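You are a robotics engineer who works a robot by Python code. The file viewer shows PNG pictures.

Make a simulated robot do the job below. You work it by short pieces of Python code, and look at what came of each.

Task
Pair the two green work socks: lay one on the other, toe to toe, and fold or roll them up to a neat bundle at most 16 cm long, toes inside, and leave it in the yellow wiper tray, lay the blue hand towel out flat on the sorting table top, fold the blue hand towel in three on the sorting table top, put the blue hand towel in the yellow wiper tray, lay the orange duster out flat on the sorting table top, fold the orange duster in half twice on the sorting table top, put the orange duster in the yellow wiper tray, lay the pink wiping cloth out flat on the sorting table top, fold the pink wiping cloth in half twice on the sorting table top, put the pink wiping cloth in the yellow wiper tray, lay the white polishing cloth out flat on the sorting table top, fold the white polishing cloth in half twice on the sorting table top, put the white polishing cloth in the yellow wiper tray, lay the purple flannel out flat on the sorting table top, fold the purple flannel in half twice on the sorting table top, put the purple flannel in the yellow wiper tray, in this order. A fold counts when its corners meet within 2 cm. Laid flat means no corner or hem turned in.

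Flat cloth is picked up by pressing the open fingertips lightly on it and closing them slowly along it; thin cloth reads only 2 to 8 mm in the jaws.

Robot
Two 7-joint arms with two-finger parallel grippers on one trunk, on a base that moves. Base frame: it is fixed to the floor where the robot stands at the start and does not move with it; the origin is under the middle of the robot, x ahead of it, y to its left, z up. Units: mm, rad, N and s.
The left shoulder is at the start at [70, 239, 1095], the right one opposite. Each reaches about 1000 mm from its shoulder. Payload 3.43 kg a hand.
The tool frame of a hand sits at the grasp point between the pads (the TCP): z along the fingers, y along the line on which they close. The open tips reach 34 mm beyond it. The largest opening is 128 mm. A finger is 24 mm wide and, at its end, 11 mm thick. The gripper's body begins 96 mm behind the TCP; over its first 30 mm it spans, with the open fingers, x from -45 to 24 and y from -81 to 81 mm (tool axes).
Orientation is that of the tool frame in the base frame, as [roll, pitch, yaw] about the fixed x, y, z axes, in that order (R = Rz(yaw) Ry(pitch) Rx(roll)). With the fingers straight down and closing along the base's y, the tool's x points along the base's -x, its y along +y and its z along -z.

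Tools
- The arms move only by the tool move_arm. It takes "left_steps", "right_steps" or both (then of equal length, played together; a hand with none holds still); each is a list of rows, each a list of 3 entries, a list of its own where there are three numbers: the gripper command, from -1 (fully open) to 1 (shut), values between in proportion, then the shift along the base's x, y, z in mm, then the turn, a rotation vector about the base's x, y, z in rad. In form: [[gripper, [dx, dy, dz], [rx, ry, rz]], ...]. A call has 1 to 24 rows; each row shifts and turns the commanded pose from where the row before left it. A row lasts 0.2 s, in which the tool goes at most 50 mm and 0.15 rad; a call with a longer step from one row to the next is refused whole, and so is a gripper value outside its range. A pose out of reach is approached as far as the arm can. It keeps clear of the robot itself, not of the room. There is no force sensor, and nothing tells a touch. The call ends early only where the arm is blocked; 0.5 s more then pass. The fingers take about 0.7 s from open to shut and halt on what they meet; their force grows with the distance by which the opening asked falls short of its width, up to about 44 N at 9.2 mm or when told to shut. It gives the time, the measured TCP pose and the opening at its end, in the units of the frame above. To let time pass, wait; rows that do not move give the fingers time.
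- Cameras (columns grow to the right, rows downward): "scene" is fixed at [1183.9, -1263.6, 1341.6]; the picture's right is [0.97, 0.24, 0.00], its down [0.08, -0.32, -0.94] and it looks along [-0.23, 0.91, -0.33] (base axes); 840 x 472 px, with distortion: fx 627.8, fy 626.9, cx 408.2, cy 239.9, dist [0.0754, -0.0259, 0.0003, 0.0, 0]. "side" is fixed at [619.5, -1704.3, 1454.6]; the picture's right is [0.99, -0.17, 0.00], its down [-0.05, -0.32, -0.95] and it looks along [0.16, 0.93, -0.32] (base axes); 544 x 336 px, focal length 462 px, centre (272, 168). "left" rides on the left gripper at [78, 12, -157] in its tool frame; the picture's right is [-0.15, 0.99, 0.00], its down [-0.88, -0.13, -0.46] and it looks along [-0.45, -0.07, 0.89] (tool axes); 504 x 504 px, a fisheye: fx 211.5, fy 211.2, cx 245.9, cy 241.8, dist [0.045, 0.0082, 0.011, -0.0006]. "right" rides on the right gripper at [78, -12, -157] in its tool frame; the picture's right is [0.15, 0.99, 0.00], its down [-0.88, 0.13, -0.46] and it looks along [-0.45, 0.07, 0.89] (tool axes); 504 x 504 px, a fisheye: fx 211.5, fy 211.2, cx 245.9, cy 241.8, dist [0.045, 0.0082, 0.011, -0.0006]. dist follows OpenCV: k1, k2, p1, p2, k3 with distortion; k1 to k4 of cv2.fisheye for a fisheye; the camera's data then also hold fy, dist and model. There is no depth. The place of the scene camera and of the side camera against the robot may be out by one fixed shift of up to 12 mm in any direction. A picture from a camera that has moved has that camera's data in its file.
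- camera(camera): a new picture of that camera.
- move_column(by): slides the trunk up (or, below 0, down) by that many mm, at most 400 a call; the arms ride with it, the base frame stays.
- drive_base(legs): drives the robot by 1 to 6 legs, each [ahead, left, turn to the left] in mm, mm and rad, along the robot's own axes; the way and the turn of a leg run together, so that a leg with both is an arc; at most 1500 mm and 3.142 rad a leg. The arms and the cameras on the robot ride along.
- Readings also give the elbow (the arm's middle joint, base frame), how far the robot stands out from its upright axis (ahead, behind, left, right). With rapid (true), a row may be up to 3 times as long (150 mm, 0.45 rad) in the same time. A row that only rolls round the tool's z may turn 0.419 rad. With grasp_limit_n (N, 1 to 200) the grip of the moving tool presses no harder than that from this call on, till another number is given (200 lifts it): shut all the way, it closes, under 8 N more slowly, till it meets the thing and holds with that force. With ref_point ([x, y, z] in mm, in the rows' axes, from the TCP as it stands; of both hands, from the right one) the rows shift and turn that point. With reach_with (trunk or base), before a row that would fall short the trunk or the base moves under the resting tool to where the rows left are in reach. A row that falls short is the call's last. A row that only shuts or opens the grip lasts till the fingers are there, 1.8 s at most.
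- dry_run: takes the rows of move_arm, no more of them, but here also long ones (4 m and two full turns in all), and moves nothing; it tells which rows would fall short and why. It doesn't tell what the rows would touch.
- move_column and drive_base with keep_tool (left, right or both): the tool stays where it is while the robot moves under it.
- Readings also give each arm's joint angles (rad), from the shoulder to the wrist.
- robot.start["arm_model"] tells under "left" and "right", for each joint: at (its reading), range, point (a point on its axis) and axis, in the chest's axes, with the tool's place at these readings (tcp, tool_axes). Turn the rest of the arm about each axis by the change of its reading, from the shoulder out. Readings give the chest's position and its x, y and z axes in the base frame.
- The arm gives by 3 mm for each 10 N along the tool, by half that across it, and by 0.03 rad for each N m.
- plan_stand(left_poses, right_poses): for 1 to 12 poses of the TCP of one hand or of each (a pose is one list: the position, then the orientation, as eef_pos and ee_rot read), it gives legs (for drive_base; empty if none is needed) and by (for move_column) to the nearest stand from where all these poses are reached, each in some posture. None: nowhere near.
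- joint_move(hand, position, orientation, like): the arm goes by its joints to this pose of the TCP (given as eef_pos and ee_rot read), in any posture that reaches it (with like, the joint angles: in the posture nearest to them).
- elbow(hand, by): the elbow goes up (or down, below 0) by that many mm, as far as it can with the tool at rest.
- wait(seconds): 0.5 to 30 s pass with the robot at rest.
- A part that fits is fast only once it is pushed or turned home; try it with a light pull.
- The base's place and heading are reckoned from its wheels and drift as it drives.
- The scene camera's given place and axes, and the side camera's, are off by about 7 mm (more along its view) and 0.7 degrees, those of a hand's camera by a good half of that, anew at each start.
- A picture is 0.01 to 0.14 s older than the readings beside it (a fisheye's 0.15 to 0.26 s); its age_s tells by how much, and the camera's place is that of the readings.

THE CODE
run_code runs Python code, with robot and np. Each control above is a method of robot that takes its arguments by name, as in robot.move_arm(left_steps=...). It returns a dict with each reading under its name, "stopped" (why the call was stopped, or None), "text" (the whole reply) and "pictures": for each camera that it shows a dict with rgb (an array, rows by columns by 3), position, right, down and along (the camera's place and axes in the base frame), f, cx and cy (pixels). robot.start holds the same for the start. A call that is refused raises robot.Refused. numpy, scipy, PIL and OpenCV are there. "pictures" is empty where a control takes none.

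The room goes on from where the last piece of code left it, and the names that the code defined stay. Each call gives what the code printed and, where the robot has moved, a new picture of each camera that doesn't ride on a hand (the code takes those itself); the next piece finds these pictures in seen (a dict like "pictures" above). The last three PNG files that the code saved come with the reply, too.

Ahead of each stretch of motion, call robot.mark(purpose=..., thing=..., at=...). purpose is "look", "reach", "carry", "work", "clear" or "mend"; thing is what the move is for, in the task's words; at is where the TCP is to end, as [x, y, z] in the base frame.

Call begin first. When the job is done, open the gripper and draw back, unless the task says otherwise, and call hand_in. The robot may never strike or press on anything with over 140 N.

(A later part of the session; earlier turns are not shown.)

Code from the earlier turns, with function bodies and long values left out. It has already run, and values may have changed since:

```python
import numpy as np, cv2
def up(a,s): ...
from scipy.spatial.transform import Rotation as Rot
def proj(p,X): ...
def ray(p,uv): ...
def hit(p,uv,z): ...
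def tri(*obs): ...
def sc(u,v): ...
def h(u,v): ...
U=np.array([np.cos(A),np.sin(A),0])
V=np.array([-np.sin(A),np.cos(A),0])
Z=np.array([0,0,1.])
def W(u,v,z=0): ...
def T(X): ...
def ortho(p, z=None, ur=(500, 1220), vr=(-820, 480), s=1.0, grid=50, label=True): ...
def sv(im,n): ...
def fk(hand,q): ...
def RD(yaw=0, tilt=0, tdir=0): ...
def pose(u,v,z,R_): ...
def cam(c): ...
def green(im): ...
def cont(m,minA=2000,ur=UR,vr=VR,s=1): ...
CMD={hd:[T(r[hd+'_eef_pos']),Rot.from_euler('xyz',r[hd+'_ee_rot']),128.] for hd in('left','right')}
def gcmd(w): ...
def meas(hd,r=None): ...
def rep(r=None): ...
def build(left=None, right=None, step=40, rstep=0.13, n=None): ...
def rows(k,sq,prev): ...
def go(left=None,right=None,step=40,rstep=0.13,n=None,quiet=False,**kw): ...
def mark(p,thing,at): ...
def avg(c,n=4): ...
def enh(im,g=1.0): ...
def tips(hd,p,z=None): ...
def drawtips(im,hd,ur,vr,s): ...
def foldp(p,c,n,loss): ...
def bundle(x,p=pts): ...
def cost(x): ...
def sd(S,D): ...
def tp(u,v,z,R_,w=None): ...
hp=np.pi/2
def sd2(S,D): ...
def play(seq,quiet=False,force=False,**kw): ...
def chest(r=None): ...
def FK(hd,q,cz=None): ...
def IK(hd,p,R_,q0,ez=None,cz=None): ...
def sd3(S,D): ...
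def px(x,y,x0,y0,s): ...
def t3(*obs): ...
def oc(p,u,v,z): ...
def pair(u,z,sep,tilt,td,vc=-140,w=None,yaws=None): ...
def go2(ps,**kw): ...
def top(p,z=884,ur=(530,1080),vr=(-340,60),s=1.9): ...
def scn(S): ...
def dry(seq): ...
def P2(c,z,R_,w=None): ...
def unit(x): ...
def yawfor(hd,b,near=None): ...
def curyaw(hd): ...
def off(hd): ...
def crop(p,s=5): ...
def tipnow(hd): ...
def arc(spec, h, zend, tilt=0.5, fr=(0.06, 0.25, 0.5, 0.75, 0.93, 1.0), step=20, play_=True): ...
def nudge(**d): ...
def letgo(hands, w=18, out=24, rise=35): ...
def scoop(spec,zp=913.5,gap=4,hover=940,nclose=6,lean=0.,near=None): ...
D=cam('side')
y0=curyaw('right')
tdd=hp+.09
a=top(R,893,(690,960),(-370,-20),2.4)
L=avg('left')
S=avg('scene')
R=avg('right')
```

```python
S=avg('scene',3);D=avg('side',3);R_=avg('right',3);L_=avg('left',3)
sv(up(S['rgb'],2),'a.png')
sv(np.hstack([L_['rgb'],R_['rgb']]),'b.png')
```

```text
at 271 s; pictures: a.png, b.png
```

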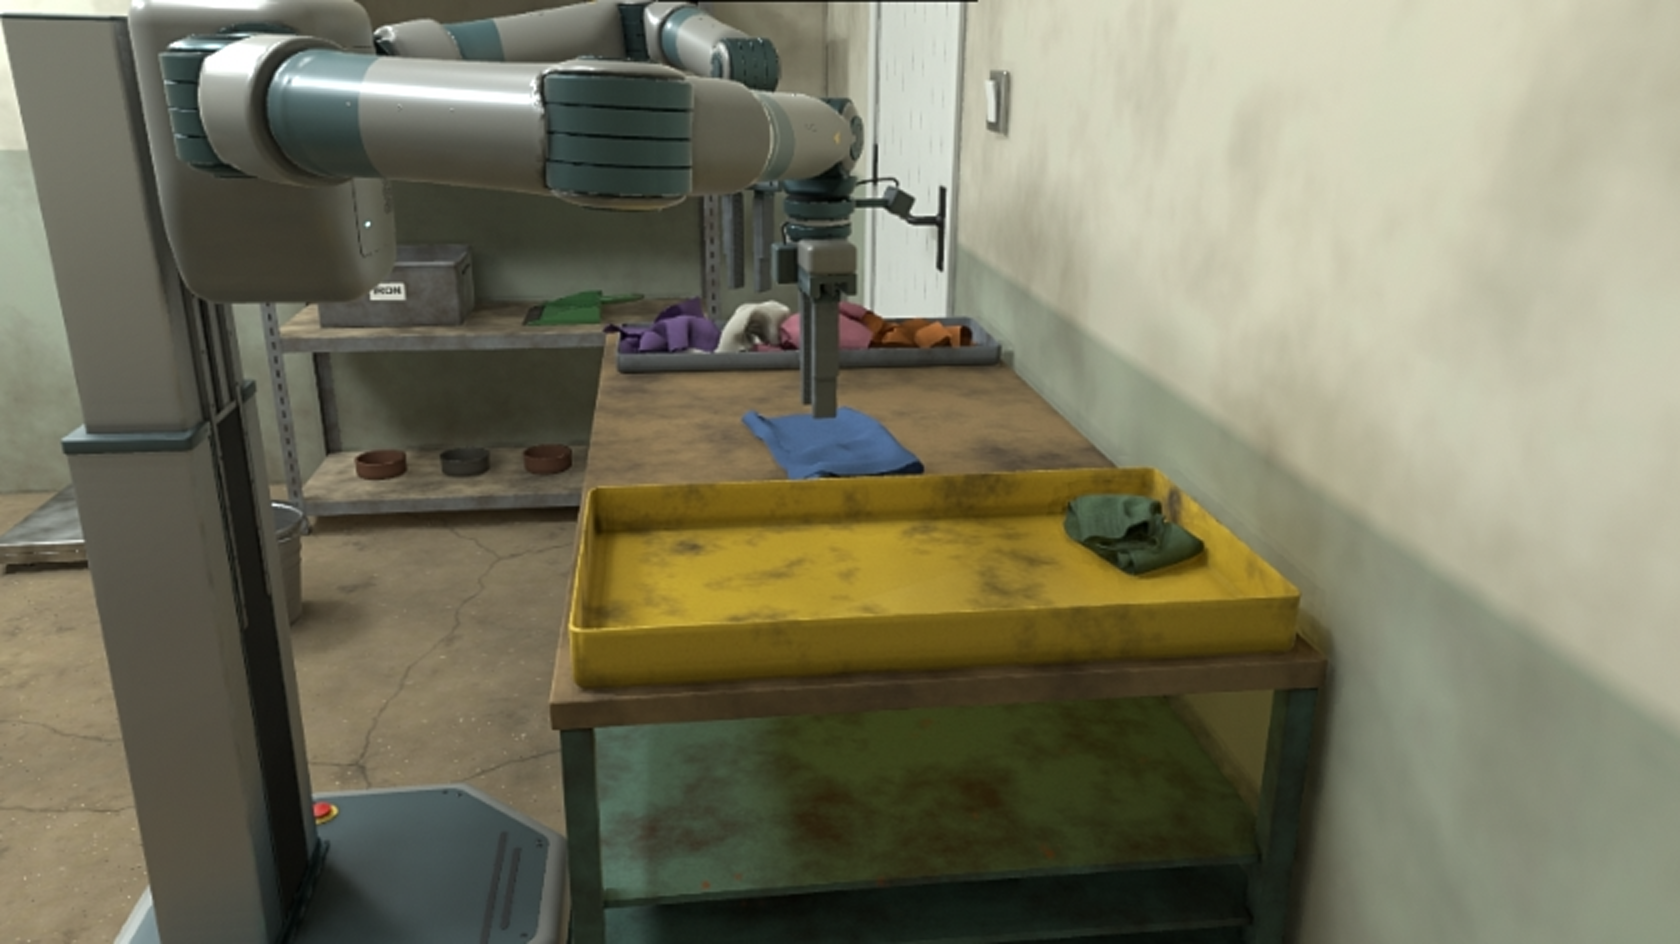

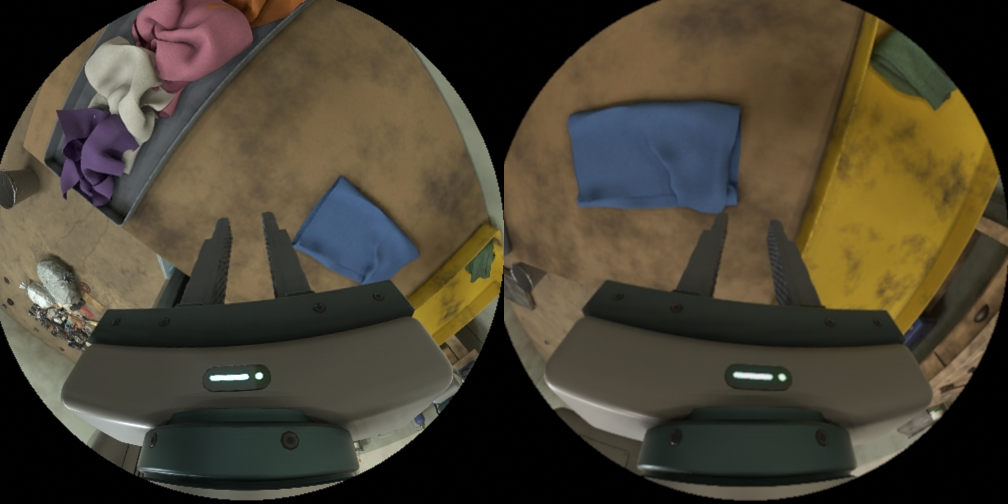

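```python
R_=avg('right',6)
sv(top(R_,888,(700,960),(-400,-40),3.5),'a.png')
sv(enh(up(S['rgb'][195:245,360:475],12)),'b.png')
sv(enh(up(D['rgb'][130:185,200:290],14)),'c.png')
```

```text
at 271 s; pictures: a.png, b.png, c.png
```

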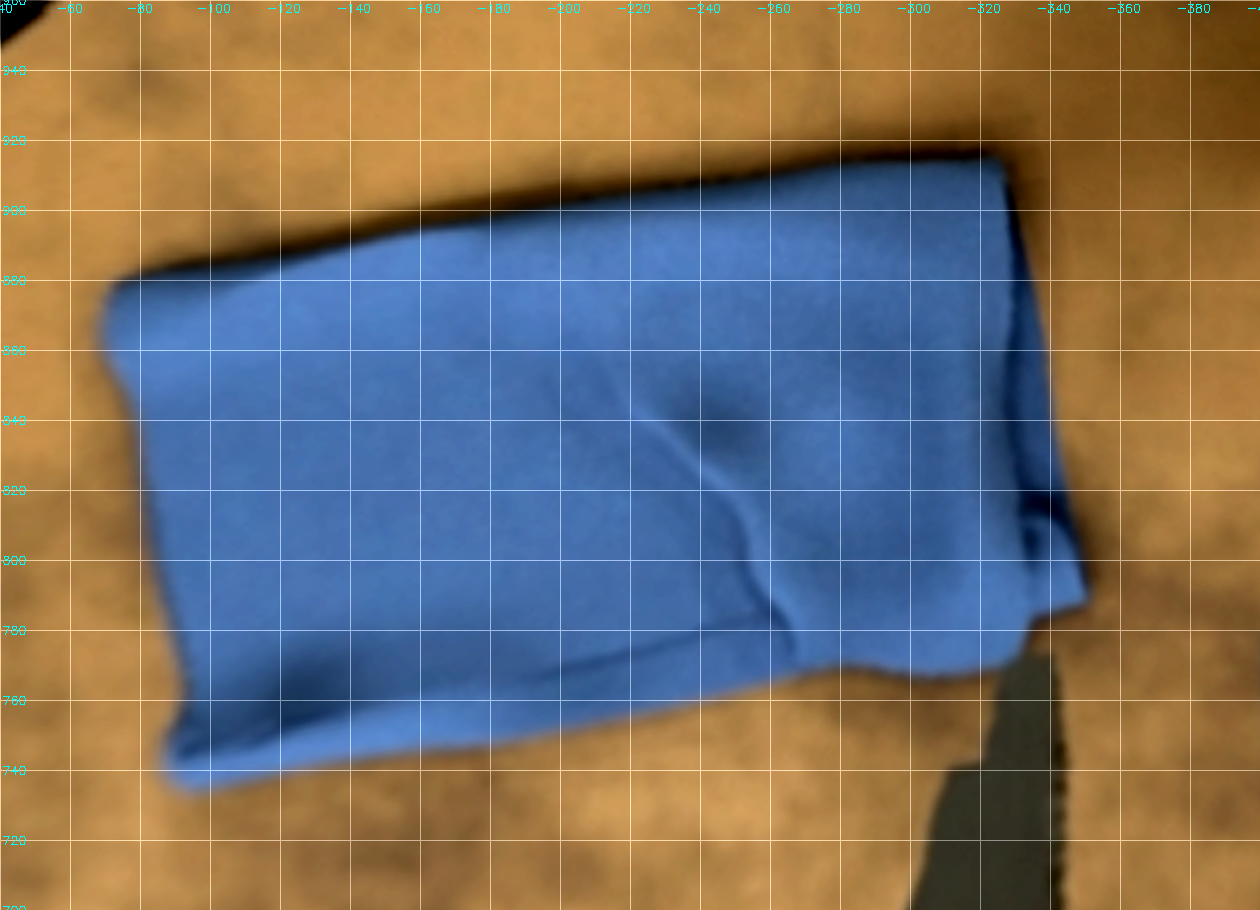

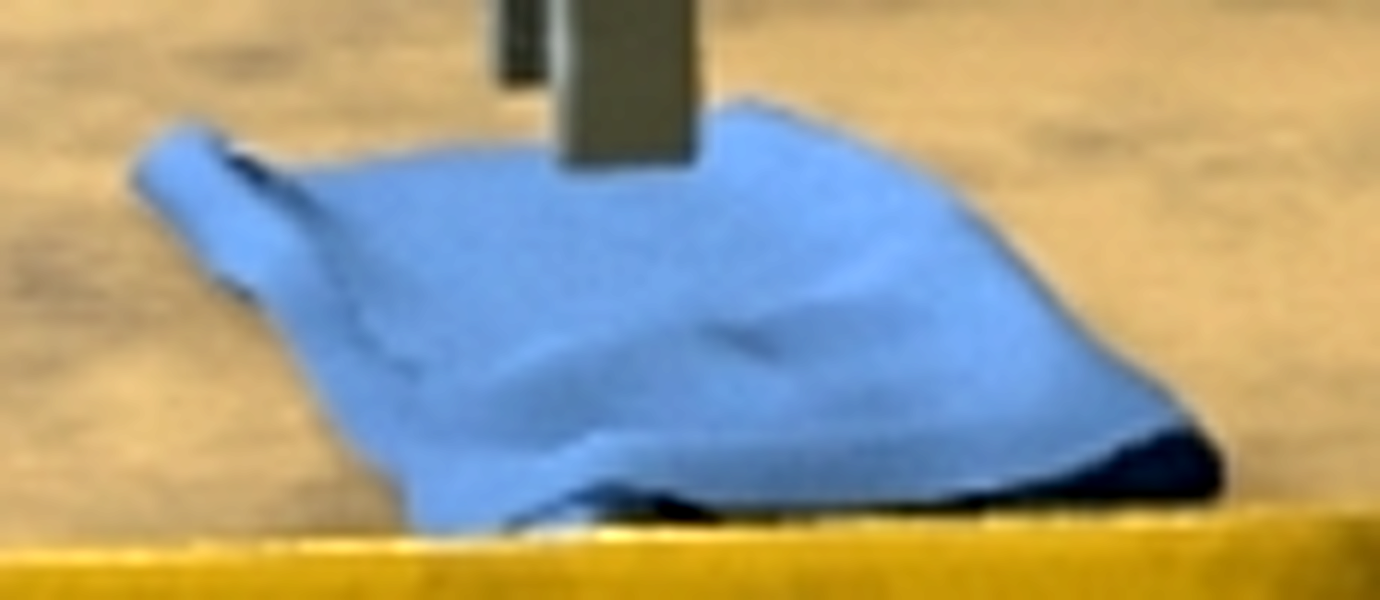

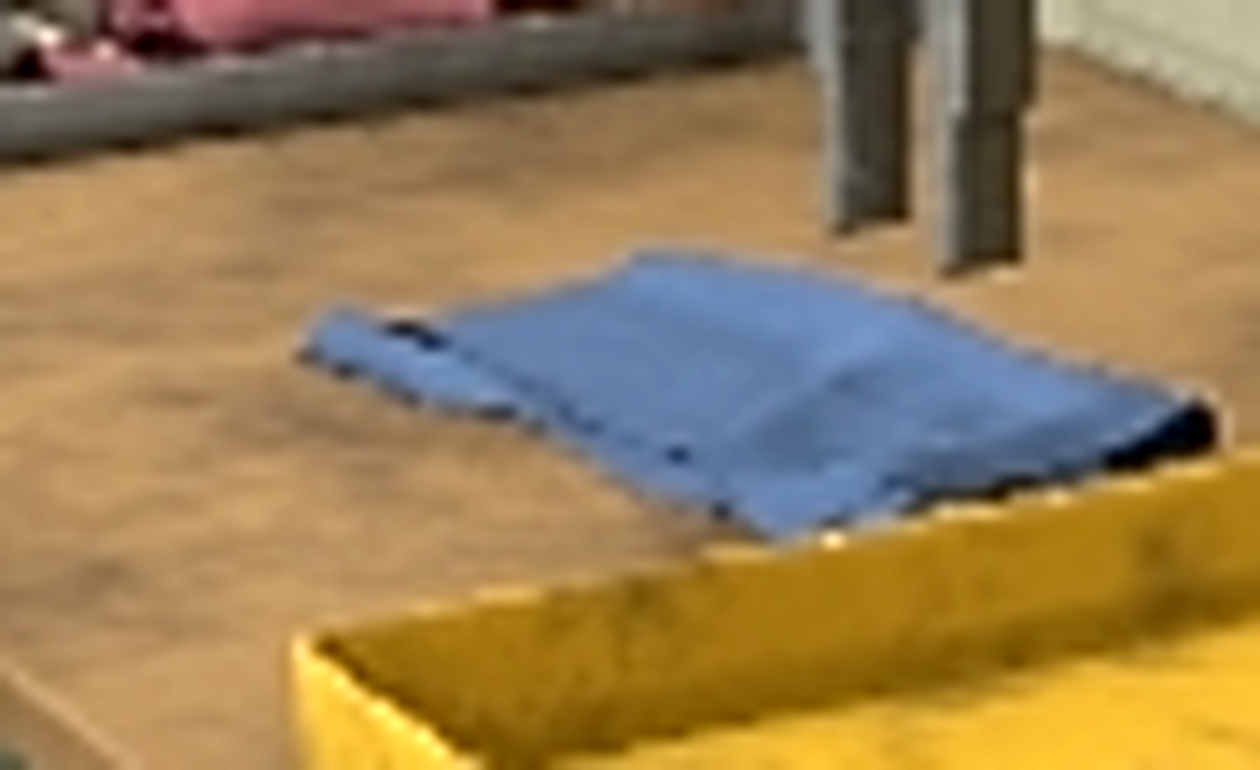

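```python
RL=RD(-hp,0.1,-hp); RR=RD(hp,0.1,hp)
wl=[tp(790,-110,935,RL,0),tp(790,-110,882.5,RL)]
wr=[tp(820,-304,935,RR,0),tp(820,-304,884.5,RR)]
print(dry(build(wl,wr)))
wl2=wl+[tp(576,-110,882.5,RL)]; wr2=wr+[tp(576,-330,883,RR)]
print(dry(build(wl2,wr2)))
Eg=lambda s,t:RD(s*hp,t,0)
ps=lambda hd,w:list(W(*w[0]))+list(w[1].as_euler('xyz'))
Ls=[tp(576,-110,882.5,RL),tp(564,-110,897,Eg(-1,.8)),tp(569,-110,902,Eg(-1,.8))]
Rs=[tp(576,-330,882.5,RR),tp(564,-330,897,Eg(1,.8)),tp(569,-330,902,Eg(1,.8))]
print(robot.plan_stand(left_poses=[ps('left',w) for w in Ls],right_poses=[ps('right',w) for w in Rs])['text'])
rep()
```

```text
every row is in reach
every row is in reach
legs: [[-75.0, 0.0, 0.0]]
by: 100.0
left [ 758.6   28.9 1058.6] err [-1.4 -1.1 -1.4] rot 0.011 w 30.9 q [1.8, 0.66, -1.8, 1.99, 1.69, -1.43, -1.0]
right [ 798.9 -365.3 1008.5] err [-1.1 -0.3 -1.5] rot 0.004 w 40.0 q [1.58, 0.76, -1.64, 1.87, 1.55, -1.5, -2.12]
t 271.1 stopped None chest z 1269.5
at 271 s; pictures: scene, side
```

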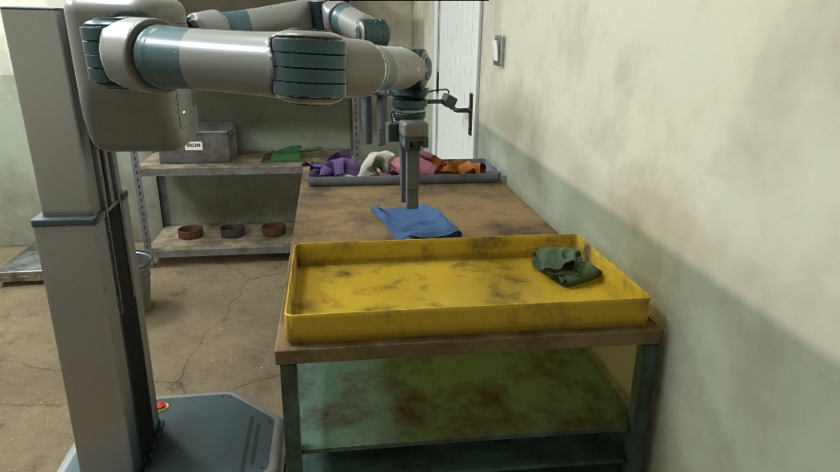

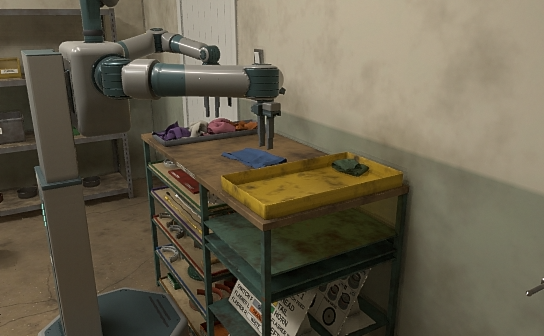

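```python
mark('mend','blue hand towel',(829,-322,918))
RL=RD(-hp,0.08,-hp); RR=RD(hp,0.08,hp)
go([tp(792,-110,915,RL,0),tp(792,-110,884.3,RL)],[tp(820,-302,915,RR,0),tp(820,-302,885.5,RR)],step=[35,10])
a=[cam('left'),cam('right'),cam('scene')]
go(right=[tp(828,-320,885.5,RR)],step=6)
b=[cam('left'),cam('right'),avg('scene',3)]
sv(np.vstack([np.hstack([top(x[0],888,(700,960),(-400,-40),1.8),top(x[1],888,(700,960),(-400,-40),1.8)]) for x in (a,b)]),'a.png')
sv(np.vstack([enh(up(x[2]['rgb'][195:245,360:475],9)) for x in (a,b)]),'b.png')
```

```text
left [ 790.4 -107.7  919.1] err [-1.6 -0.4  0.9] rot 0.011 w 0.0 q [1.55, 0.35, -1.85, 1.72, 1.53, -1.22, -0.2]
right [ 820.9 -304.6  918.9] err [ 0.9  0.1 -0.5] rot 0.007 w 0.0 q [1.42, 0.64, -1.65, 1.74, 1.45, -1.35, -0.46]
t 275.2 stopped None chest z 1269.6
left [ 790.5 -107.8  919. ] err [-1.5 -0.5  0.8] rot 0.011 w 0.0 q [1.55, 0.35, -1.85, 1.72, 1.53, -1.22, -0.2]
right [ 827.5 -322.1  918. ] err [-0.5  0.6 -1.4] rot 0.004 w 0.0 q [1.42, 0.66, -1.64, 1.72, 1.46, -1.35, -0.51]
t 276.4 stopped None chest z 1269.5
at 276 s; pictures: scene, side, a.png, b.png
```

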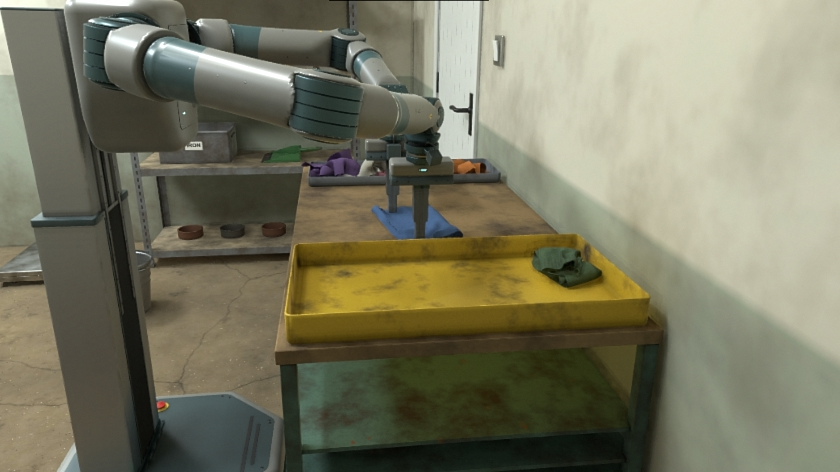

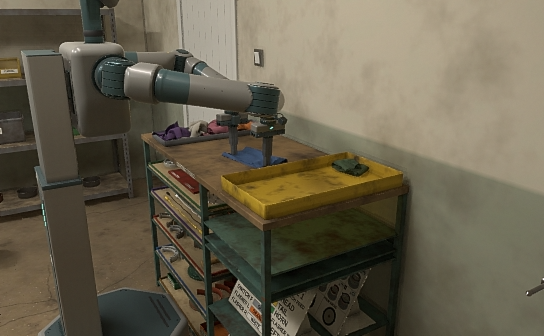

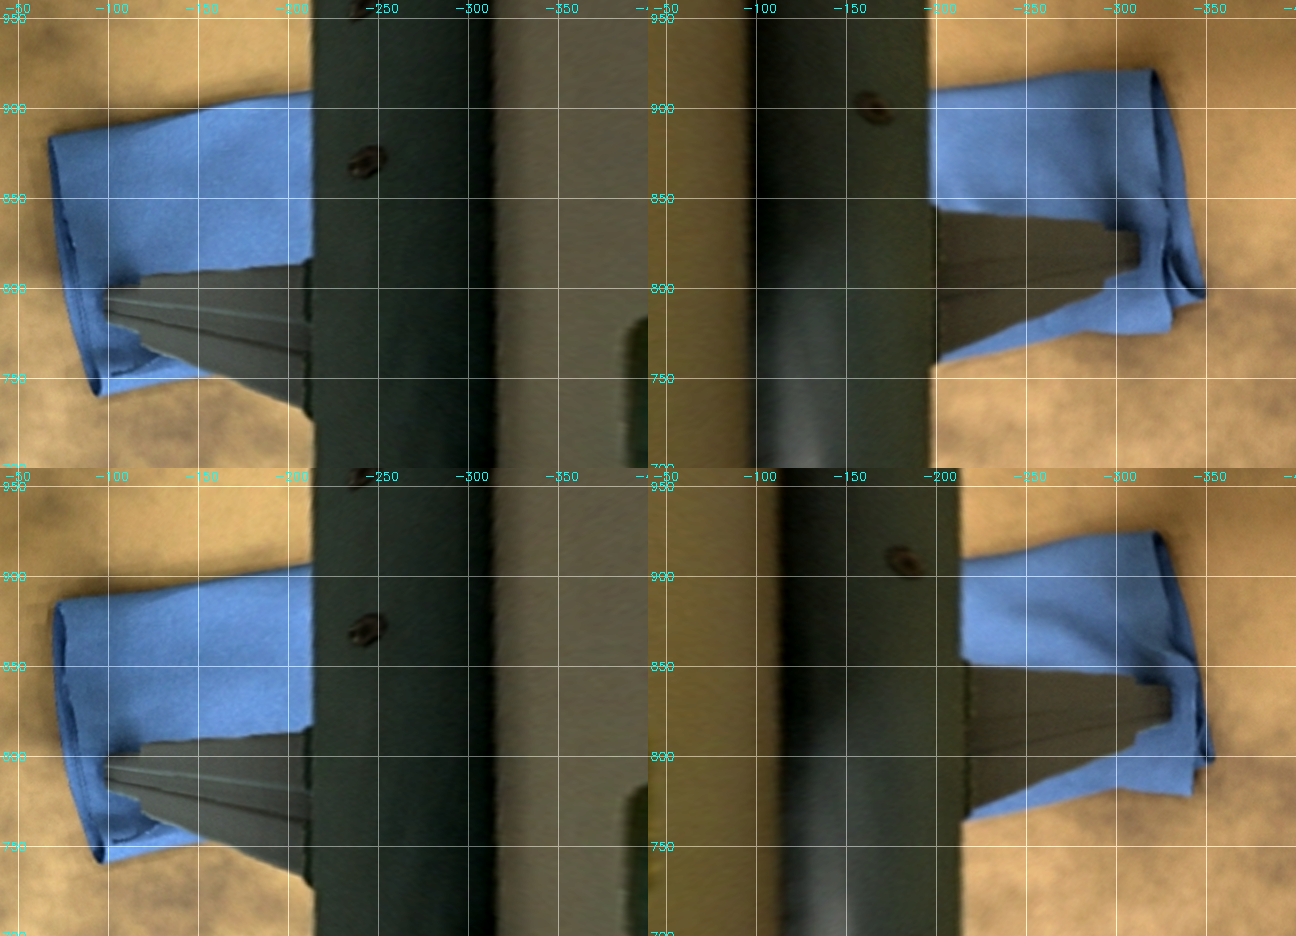

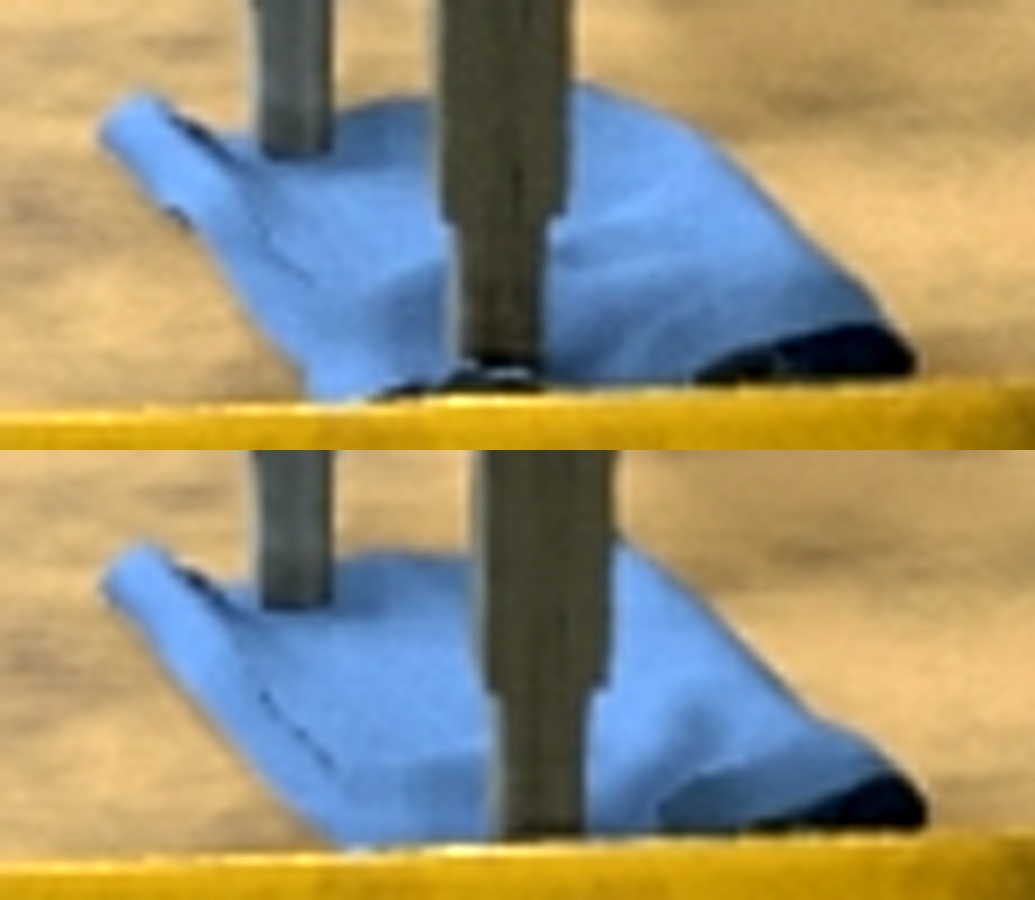

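```python
R_=avg('right',6);L_=avg('left',6)
sv(np.hstack([top(L_,886,(720,940),(-180,-50),4.5),top(R_,886,(740,960),(-380,-250),4.5)]),'a.png')
D=avg('side',4)
sv(enh(up(D['rgb'][135:180,215:295],14)),'c.png')
```

```text
at 276 s; pictures: a.png, c.png
```

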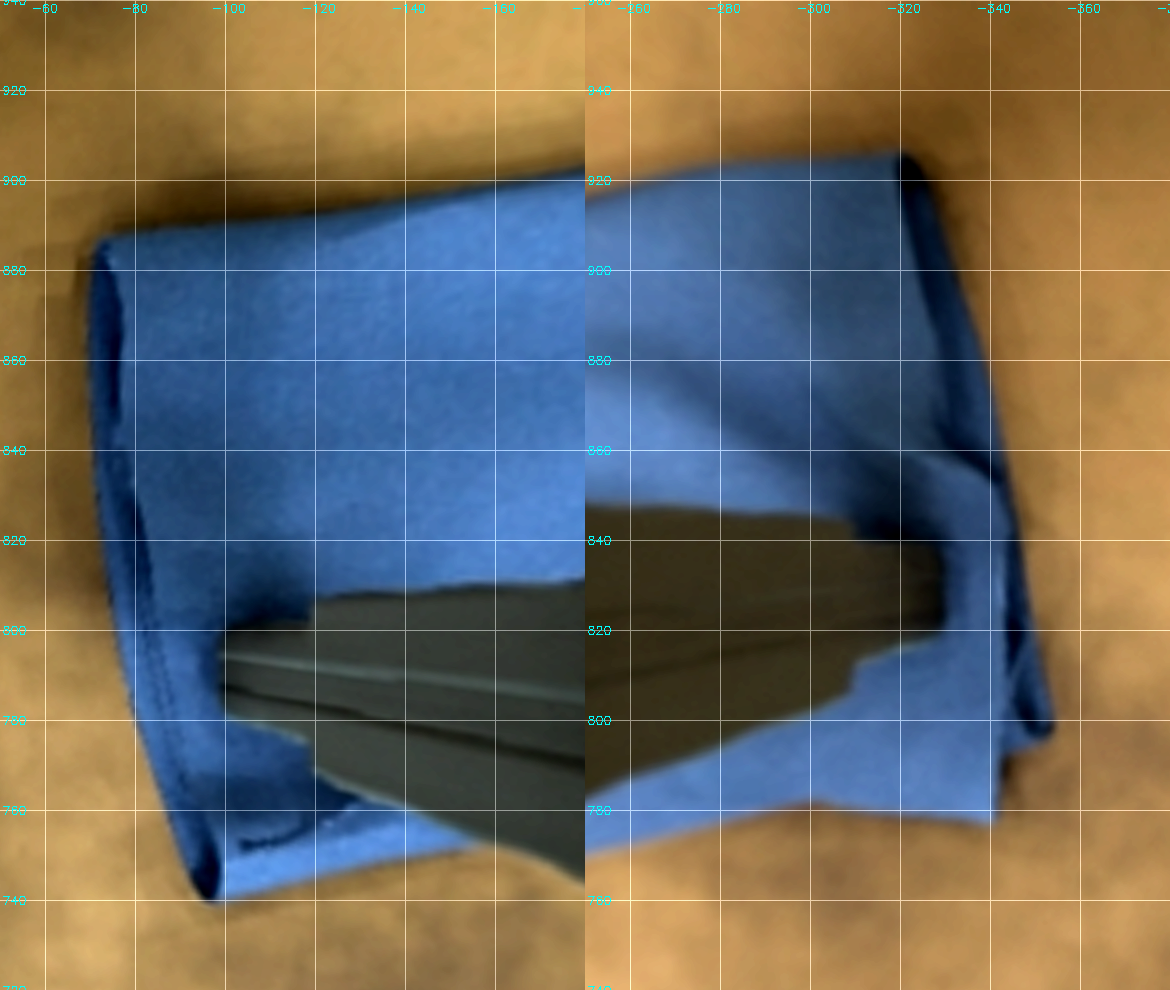

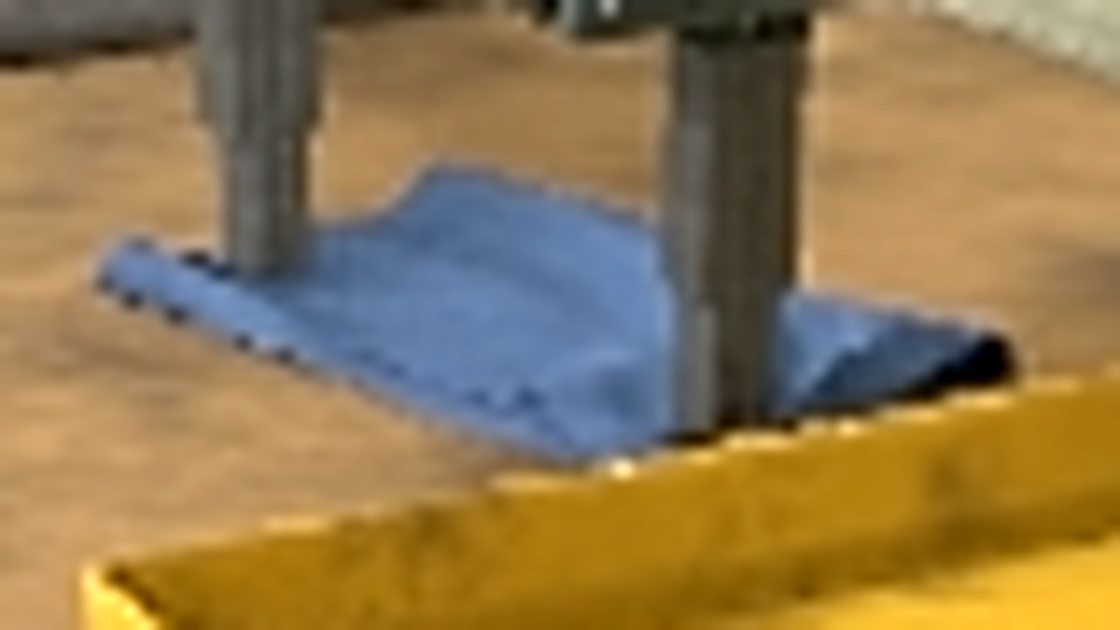

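```python
go(right=[tp(846,-322,885.8,RR)],step=6)
R_=avg('right',6);L_=avg('left',6)
sv(np.hstack([top(L_,886,(720,940),(-180,-50),4.5),top(R_,886,(740,960),(-380,-250),4.5)]),'a.png')
D=avg('side',4)
sv(enh(up(D['rgb'][135:180,215:295],14)),'c.png')
```

```text
left [ 790.5 -108.   919. ] err [-1.5 -0.7  0.8] rot 0.011 w 0.0 q [1.55, 0.35, -1.85, 1.72, 1.53, -1.22, -0.2]
right [ 844.9 -324.2  919.1] err [-1.1  0.6 -0.6] rot 0.004 w 0.0 q [1.42, 0.64, -1.63, 1.65, 1.47, -1.36, -0.56]
t 277.8 stopped None chest z 1269.5
at 278 s; pictures: scene, side, a.png, c.png
```

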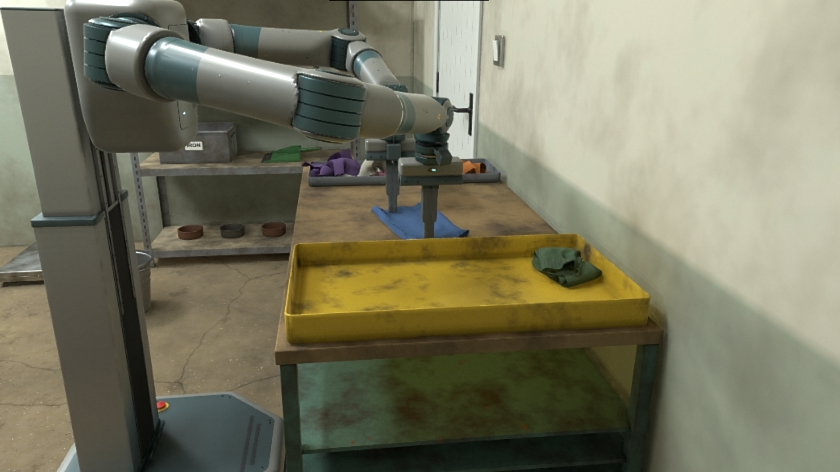

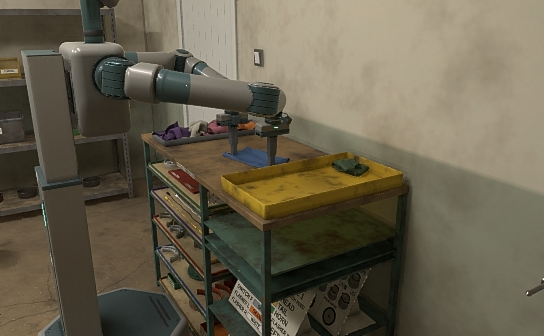

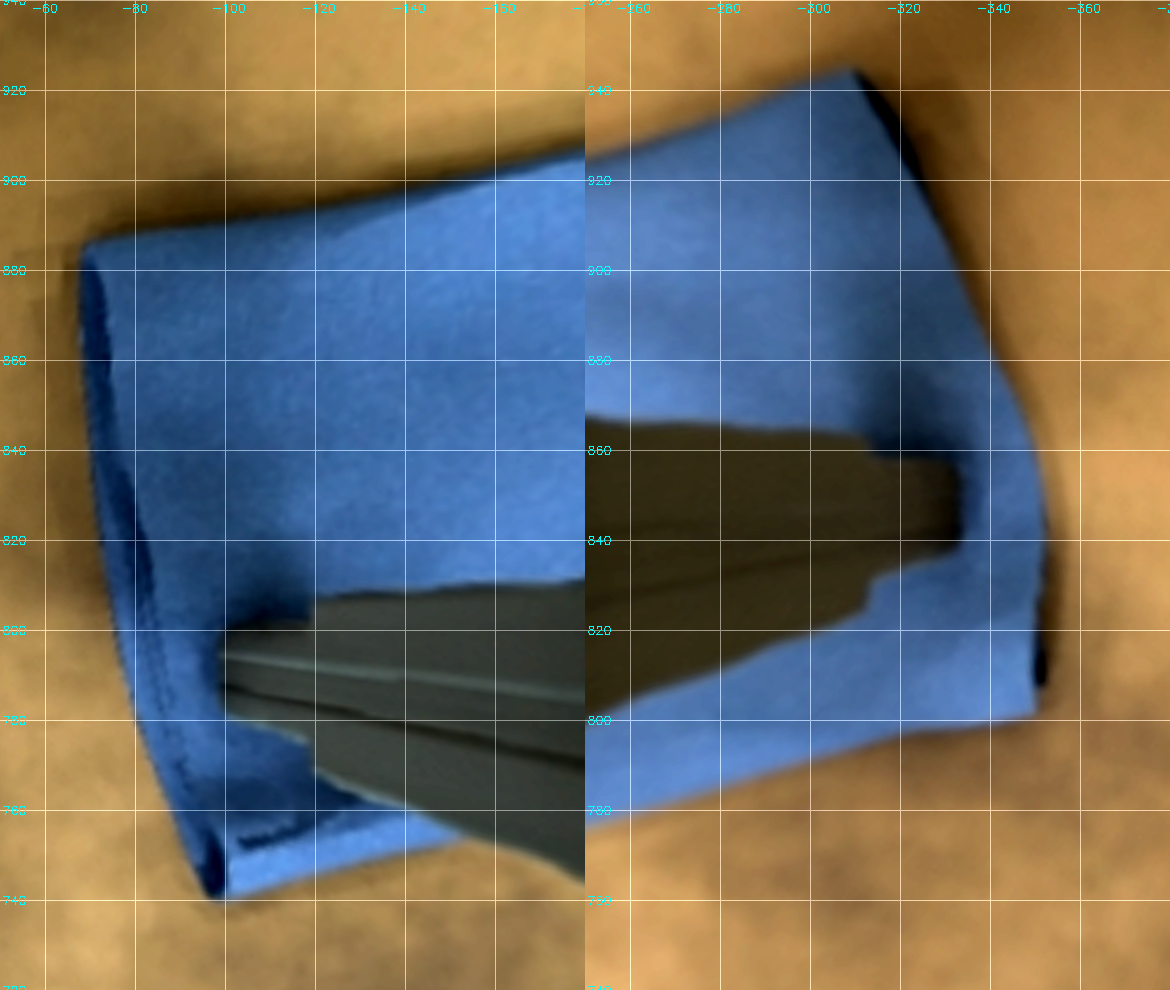

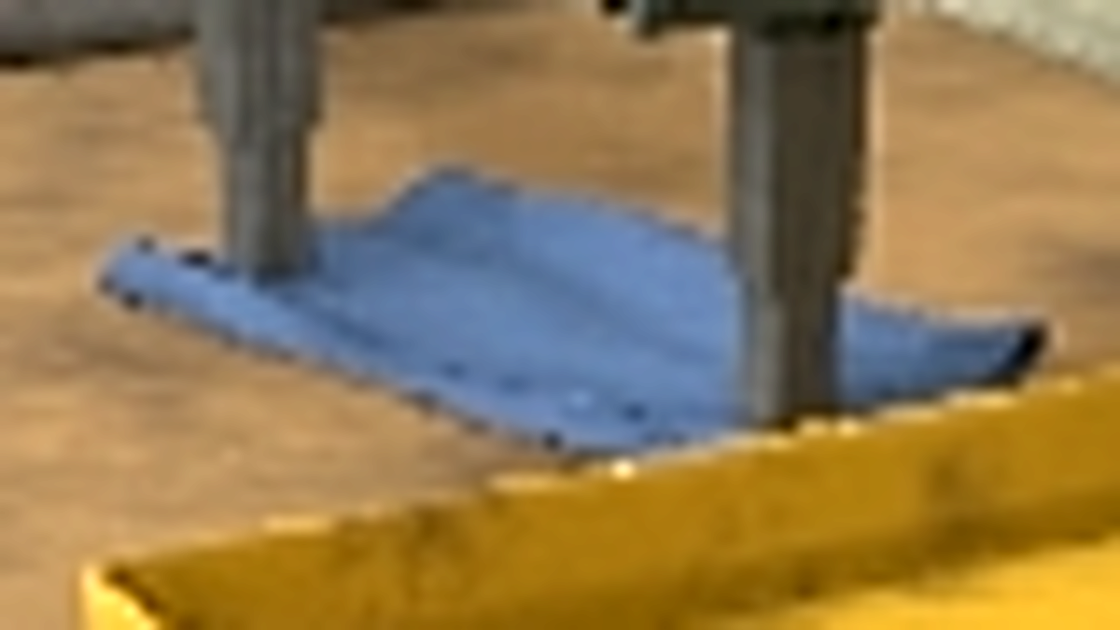

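```python
def scoop2(spec,zin=884.,tl=.05,gap=6,pre=None,hover=915,nclose=6,near=None,side=None):
    # inner finger rests on the cloth (tip height zin), the outer one sweeps on the table; side: hand -> (lean, table dir)
    w1={};w2={}
    for hd,(c,b,span) in spec.items():
        b=unit(b); c=np.array(c,float)+OFF[hd][:2]
        R_=RD(yawfor(hd,b,near and near.get(hd)),tl,np.arctan2(b[1],b[0])); dz=OFF[hd][2]*.5
        if side and hd in side:
            ln,td=side[hd]; d=np.cos(td)*U+np.sin(td)*V; R_=Rot.from_rotvec(np.cross(-Z,d)*ln)*R_; dz+=12*np.sin(ln)
        w=span+gap; c0=c+b*(span-gap)/2; c1=c+b*(span-1.5)
        z0=zin-1.8-w/2*tl+dz; z1=zin-2.3+dz
        w1[hd]=(pre[hd] if pre else [])+[tp(c0[0],c0[1],hover,R_,w),tp(c0[0],c0[1],z0,R_)]; w2[hd]=[tp(c1[0],c1[1],z1,R_,0)]
    k=len(next(iter(w1.values())))
    go(**w1,step=[30]*(k-1)+[10],quiet=True); a=np.hstack([crop(cam(h_)) for h_ in spec])
    go(**w2,n=[nclose]); sv(np.vstack([a,np.hstack([crop(cam(h_)) for h_ in spec])]),'a.png')
OFF={'left':np.array([1.4,.8,1.4]),'right':np.array([1.,-.5,1.4])}
mark('reach','blue hand towel',(800,-220,916))
pre={'left':[(CMD['left'][0]+[-2,0,28],None,12)],'right':[(CMD['right'][0]+[-2,0,28],None,12)]}
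scoop2({'left':((744,-118),(.975,.22),33),'right':((797,-329),(.98,.2),33)},pre=pre,hover=914,side={'left':(.03,-hp),'right':(.03,hp)})
S=avg('scene',3);D=avg('side',3)
sv(np.vstack([cv2.resize(enh(S['rgb'][195:245,360:475]),(1120,487),interpolation=cv2.INTER_CUBIC),enh(up(D['rgb'][135:180,215:295],14))]),'c.png')
```

```text
left [ 773.4 -110.1  917. ] err [-1.1 -0.5  0.3] rot 0.005 w 3.1 q [1.56, 0.33, -1.88, 1.79, 1.44, -1.24, 0.15]
right [ 825.9 -324.5  917.3] err [-1.3  0.   0.6] rot 0.005 w 8.6 q [1.4, 0.66, -1.66, 1.76, 1.37, -1.35, -0.66]
t 281.5 stopped None chest z 1276.4
at 282 s; pictures: scene, side, a.png, c.png
```

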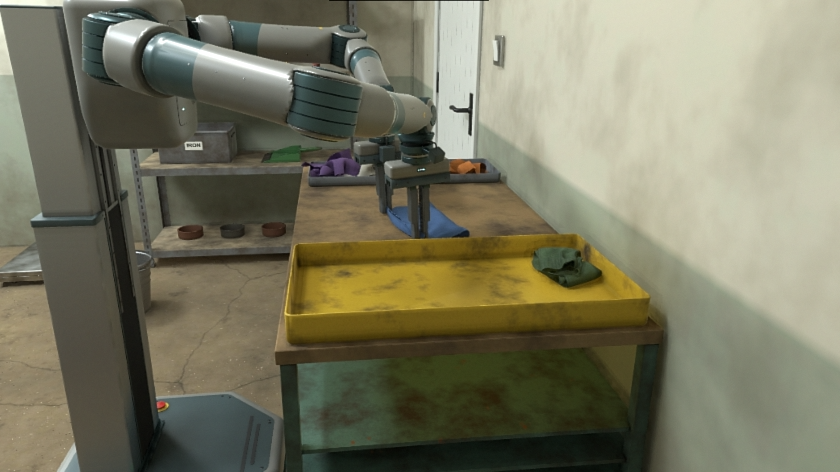

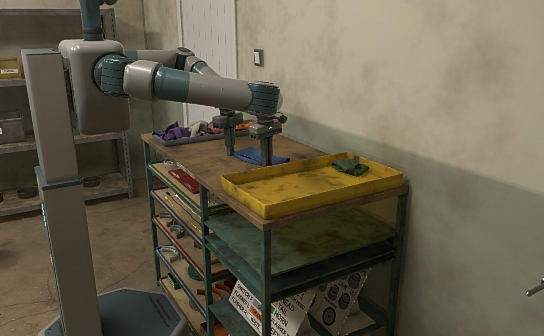

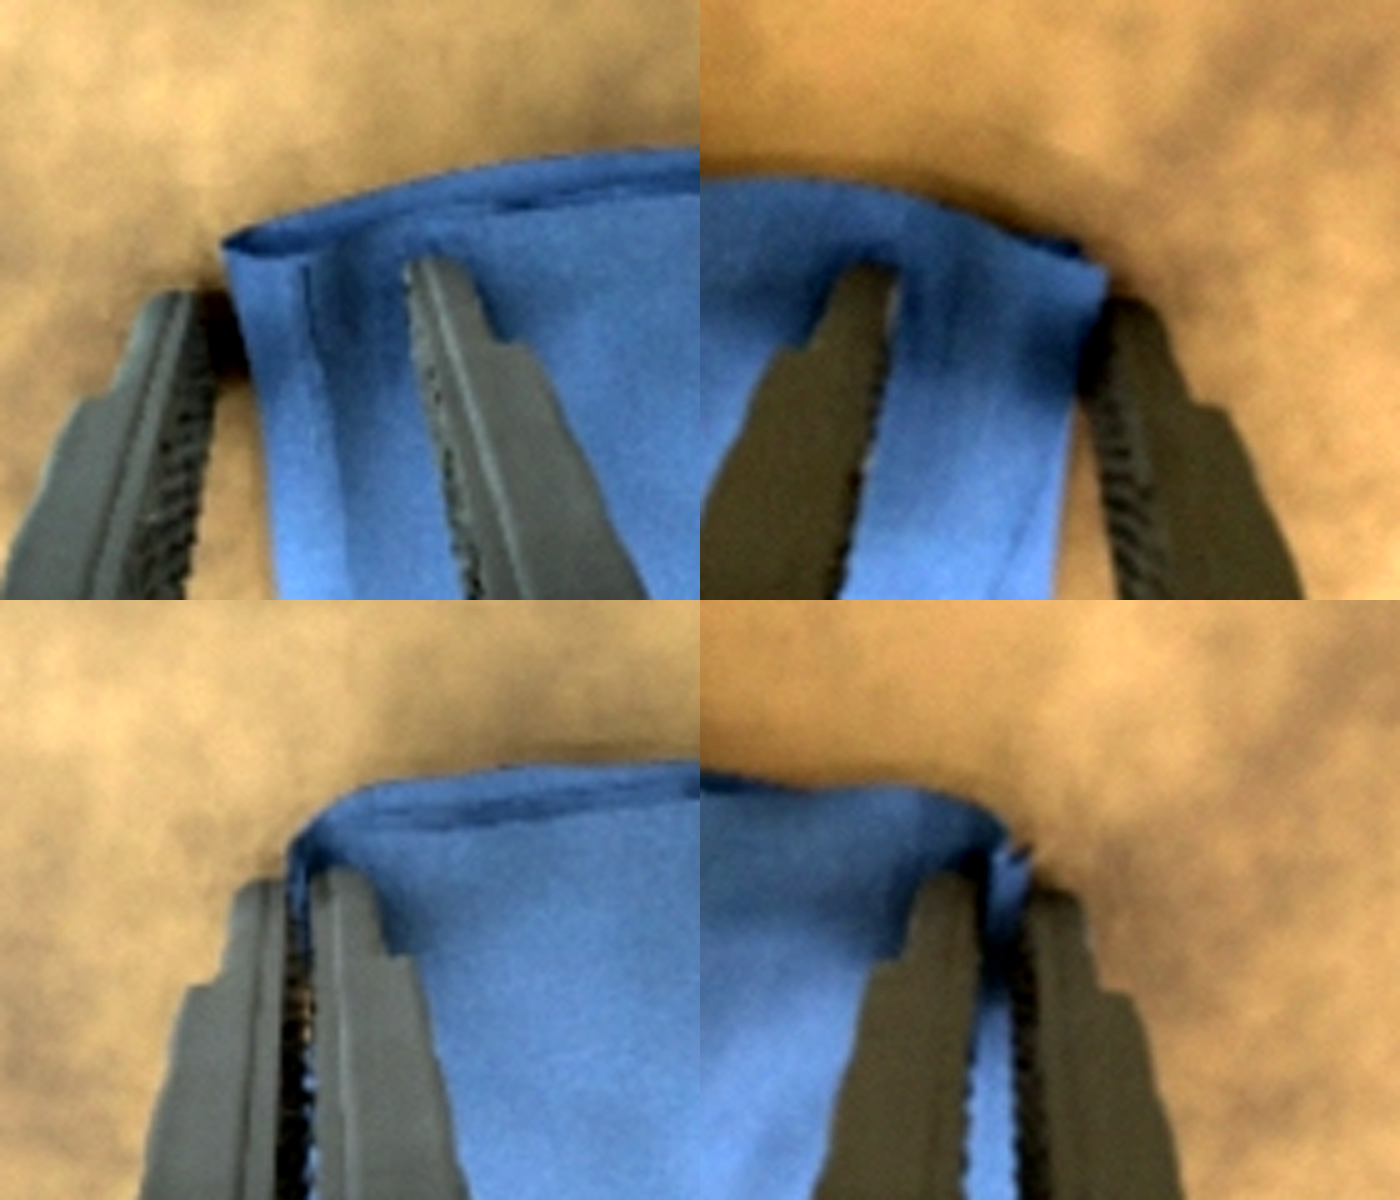

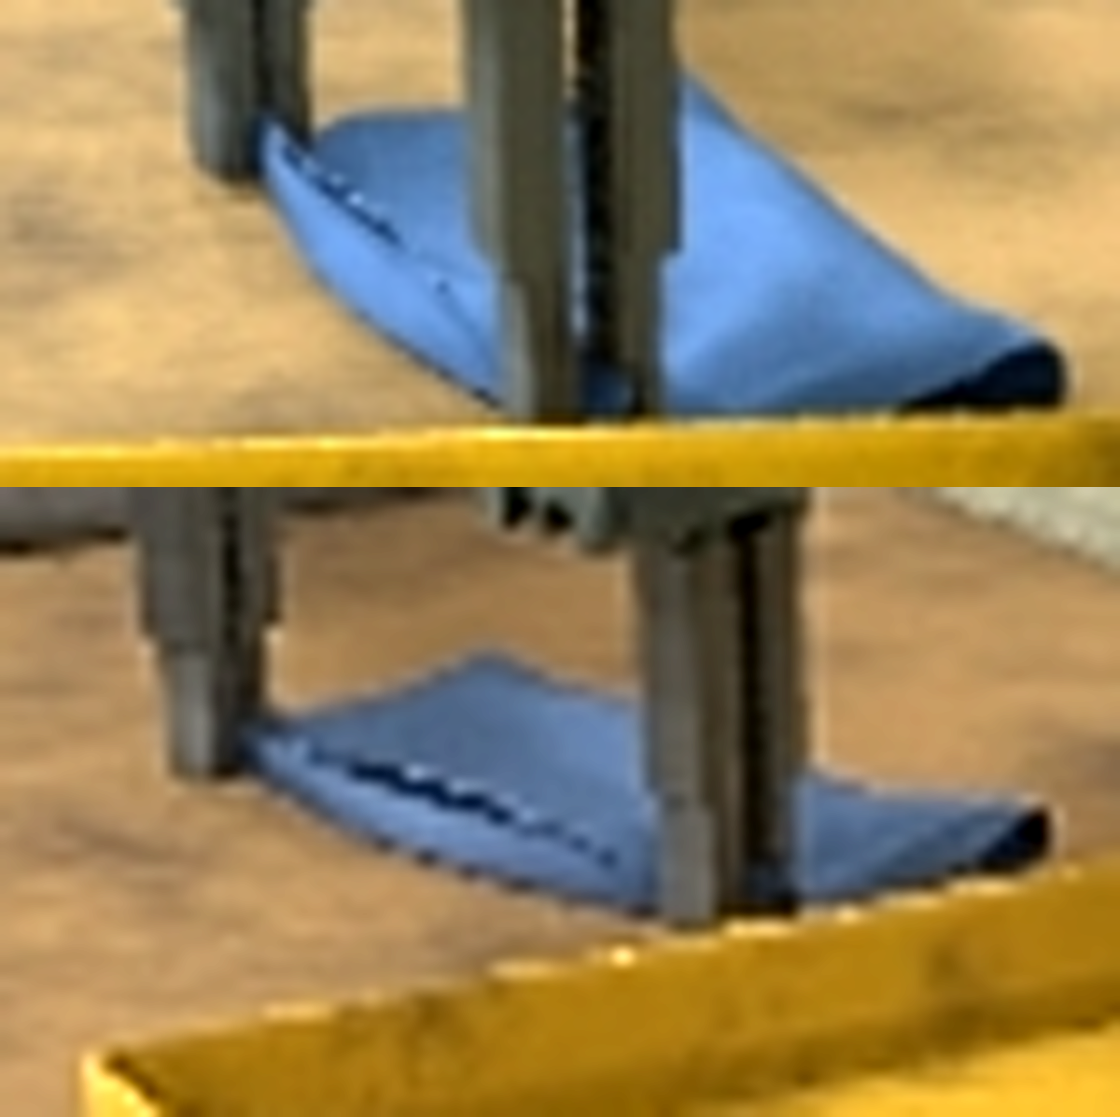

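```python
def pr(uc,vc,z,sep,rot,tilt,ln=.03,w=None,yw=(-hp,hp),td=0.):
    # two hands side by side, the line between them turned by rot
    n=np.array([-np.sin(rot),np.cos(rot)]); out=[]
    for s,y in zip((1,-1),yw):
        R_=RD(y+rot,tilt,rot+td); d=-s*(n[0]*U+n[1]*V); R_=Rot.from_rotvec(np.cross(-Z,d)*ln)*R_
        c=np.array([uc,vc])+s*n*sep/2; out.append(tp(c[0],c[1],z,R_,w))
    return out
a,b=tipnow('left'),tipnow('right'); m=(a+b)/2; sep=np.linalg.norm((a-b)[:2]); r0=np.arctan2(b[0]-a[0],a[1]-b[1]); print(m,sep,r0)
mark('carry','blue hand towel',(885,-608,915))
go2([pr(m[0]+8,m[1]+2,925,sep,r0,.1),pr(m[0]+35,m[1]+7,975,sep,r0,.12),pr(m[0]+65,m[1]+8,1015,sep,r0*.8,.12),pr(m[0]+70,m[1]-10,1072,sep,0,.12)],step=18)
S=avg('scene',3);D=avg('side',3)
sv(np.hstack([enh(up(S['rgb'][130:245,370:485],7)),cv2.resize(enh(D['rgb'][95:180,210:295]),(805,805),interpolation=cv2.INTER_CUBIC)]),'c.png')
sv(np.hstack([up(cam('left')['rgb'][90:330,120:390],3),up(cam('right')['rgb'][90:330,120:390],3)]),'a.png')
```

```text
[ 802.49565558 -216.73393939  882.759946  ] 219.36791731801753 0.24277931072209913
left [ 868.6 -114.3 1104. ] err [ 0.1  1.8 -1.7] rot 0.013 w 3.1 q [1.78, 0.3, -1.72, 1.54, 1.68, -1.43, -0.33]
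right [ 868.8 -338.  1104.5] err [ 0.4 -0.5 -1.2] rot 0.002 w 4.8 q [1.68, 0.67, -1.56, 1.7, 1.58, -1.55, -0.53]
t 285.6 stopped None chest z 1275.8
at 286 s; pictures: scene, side, c.png, a.png
```

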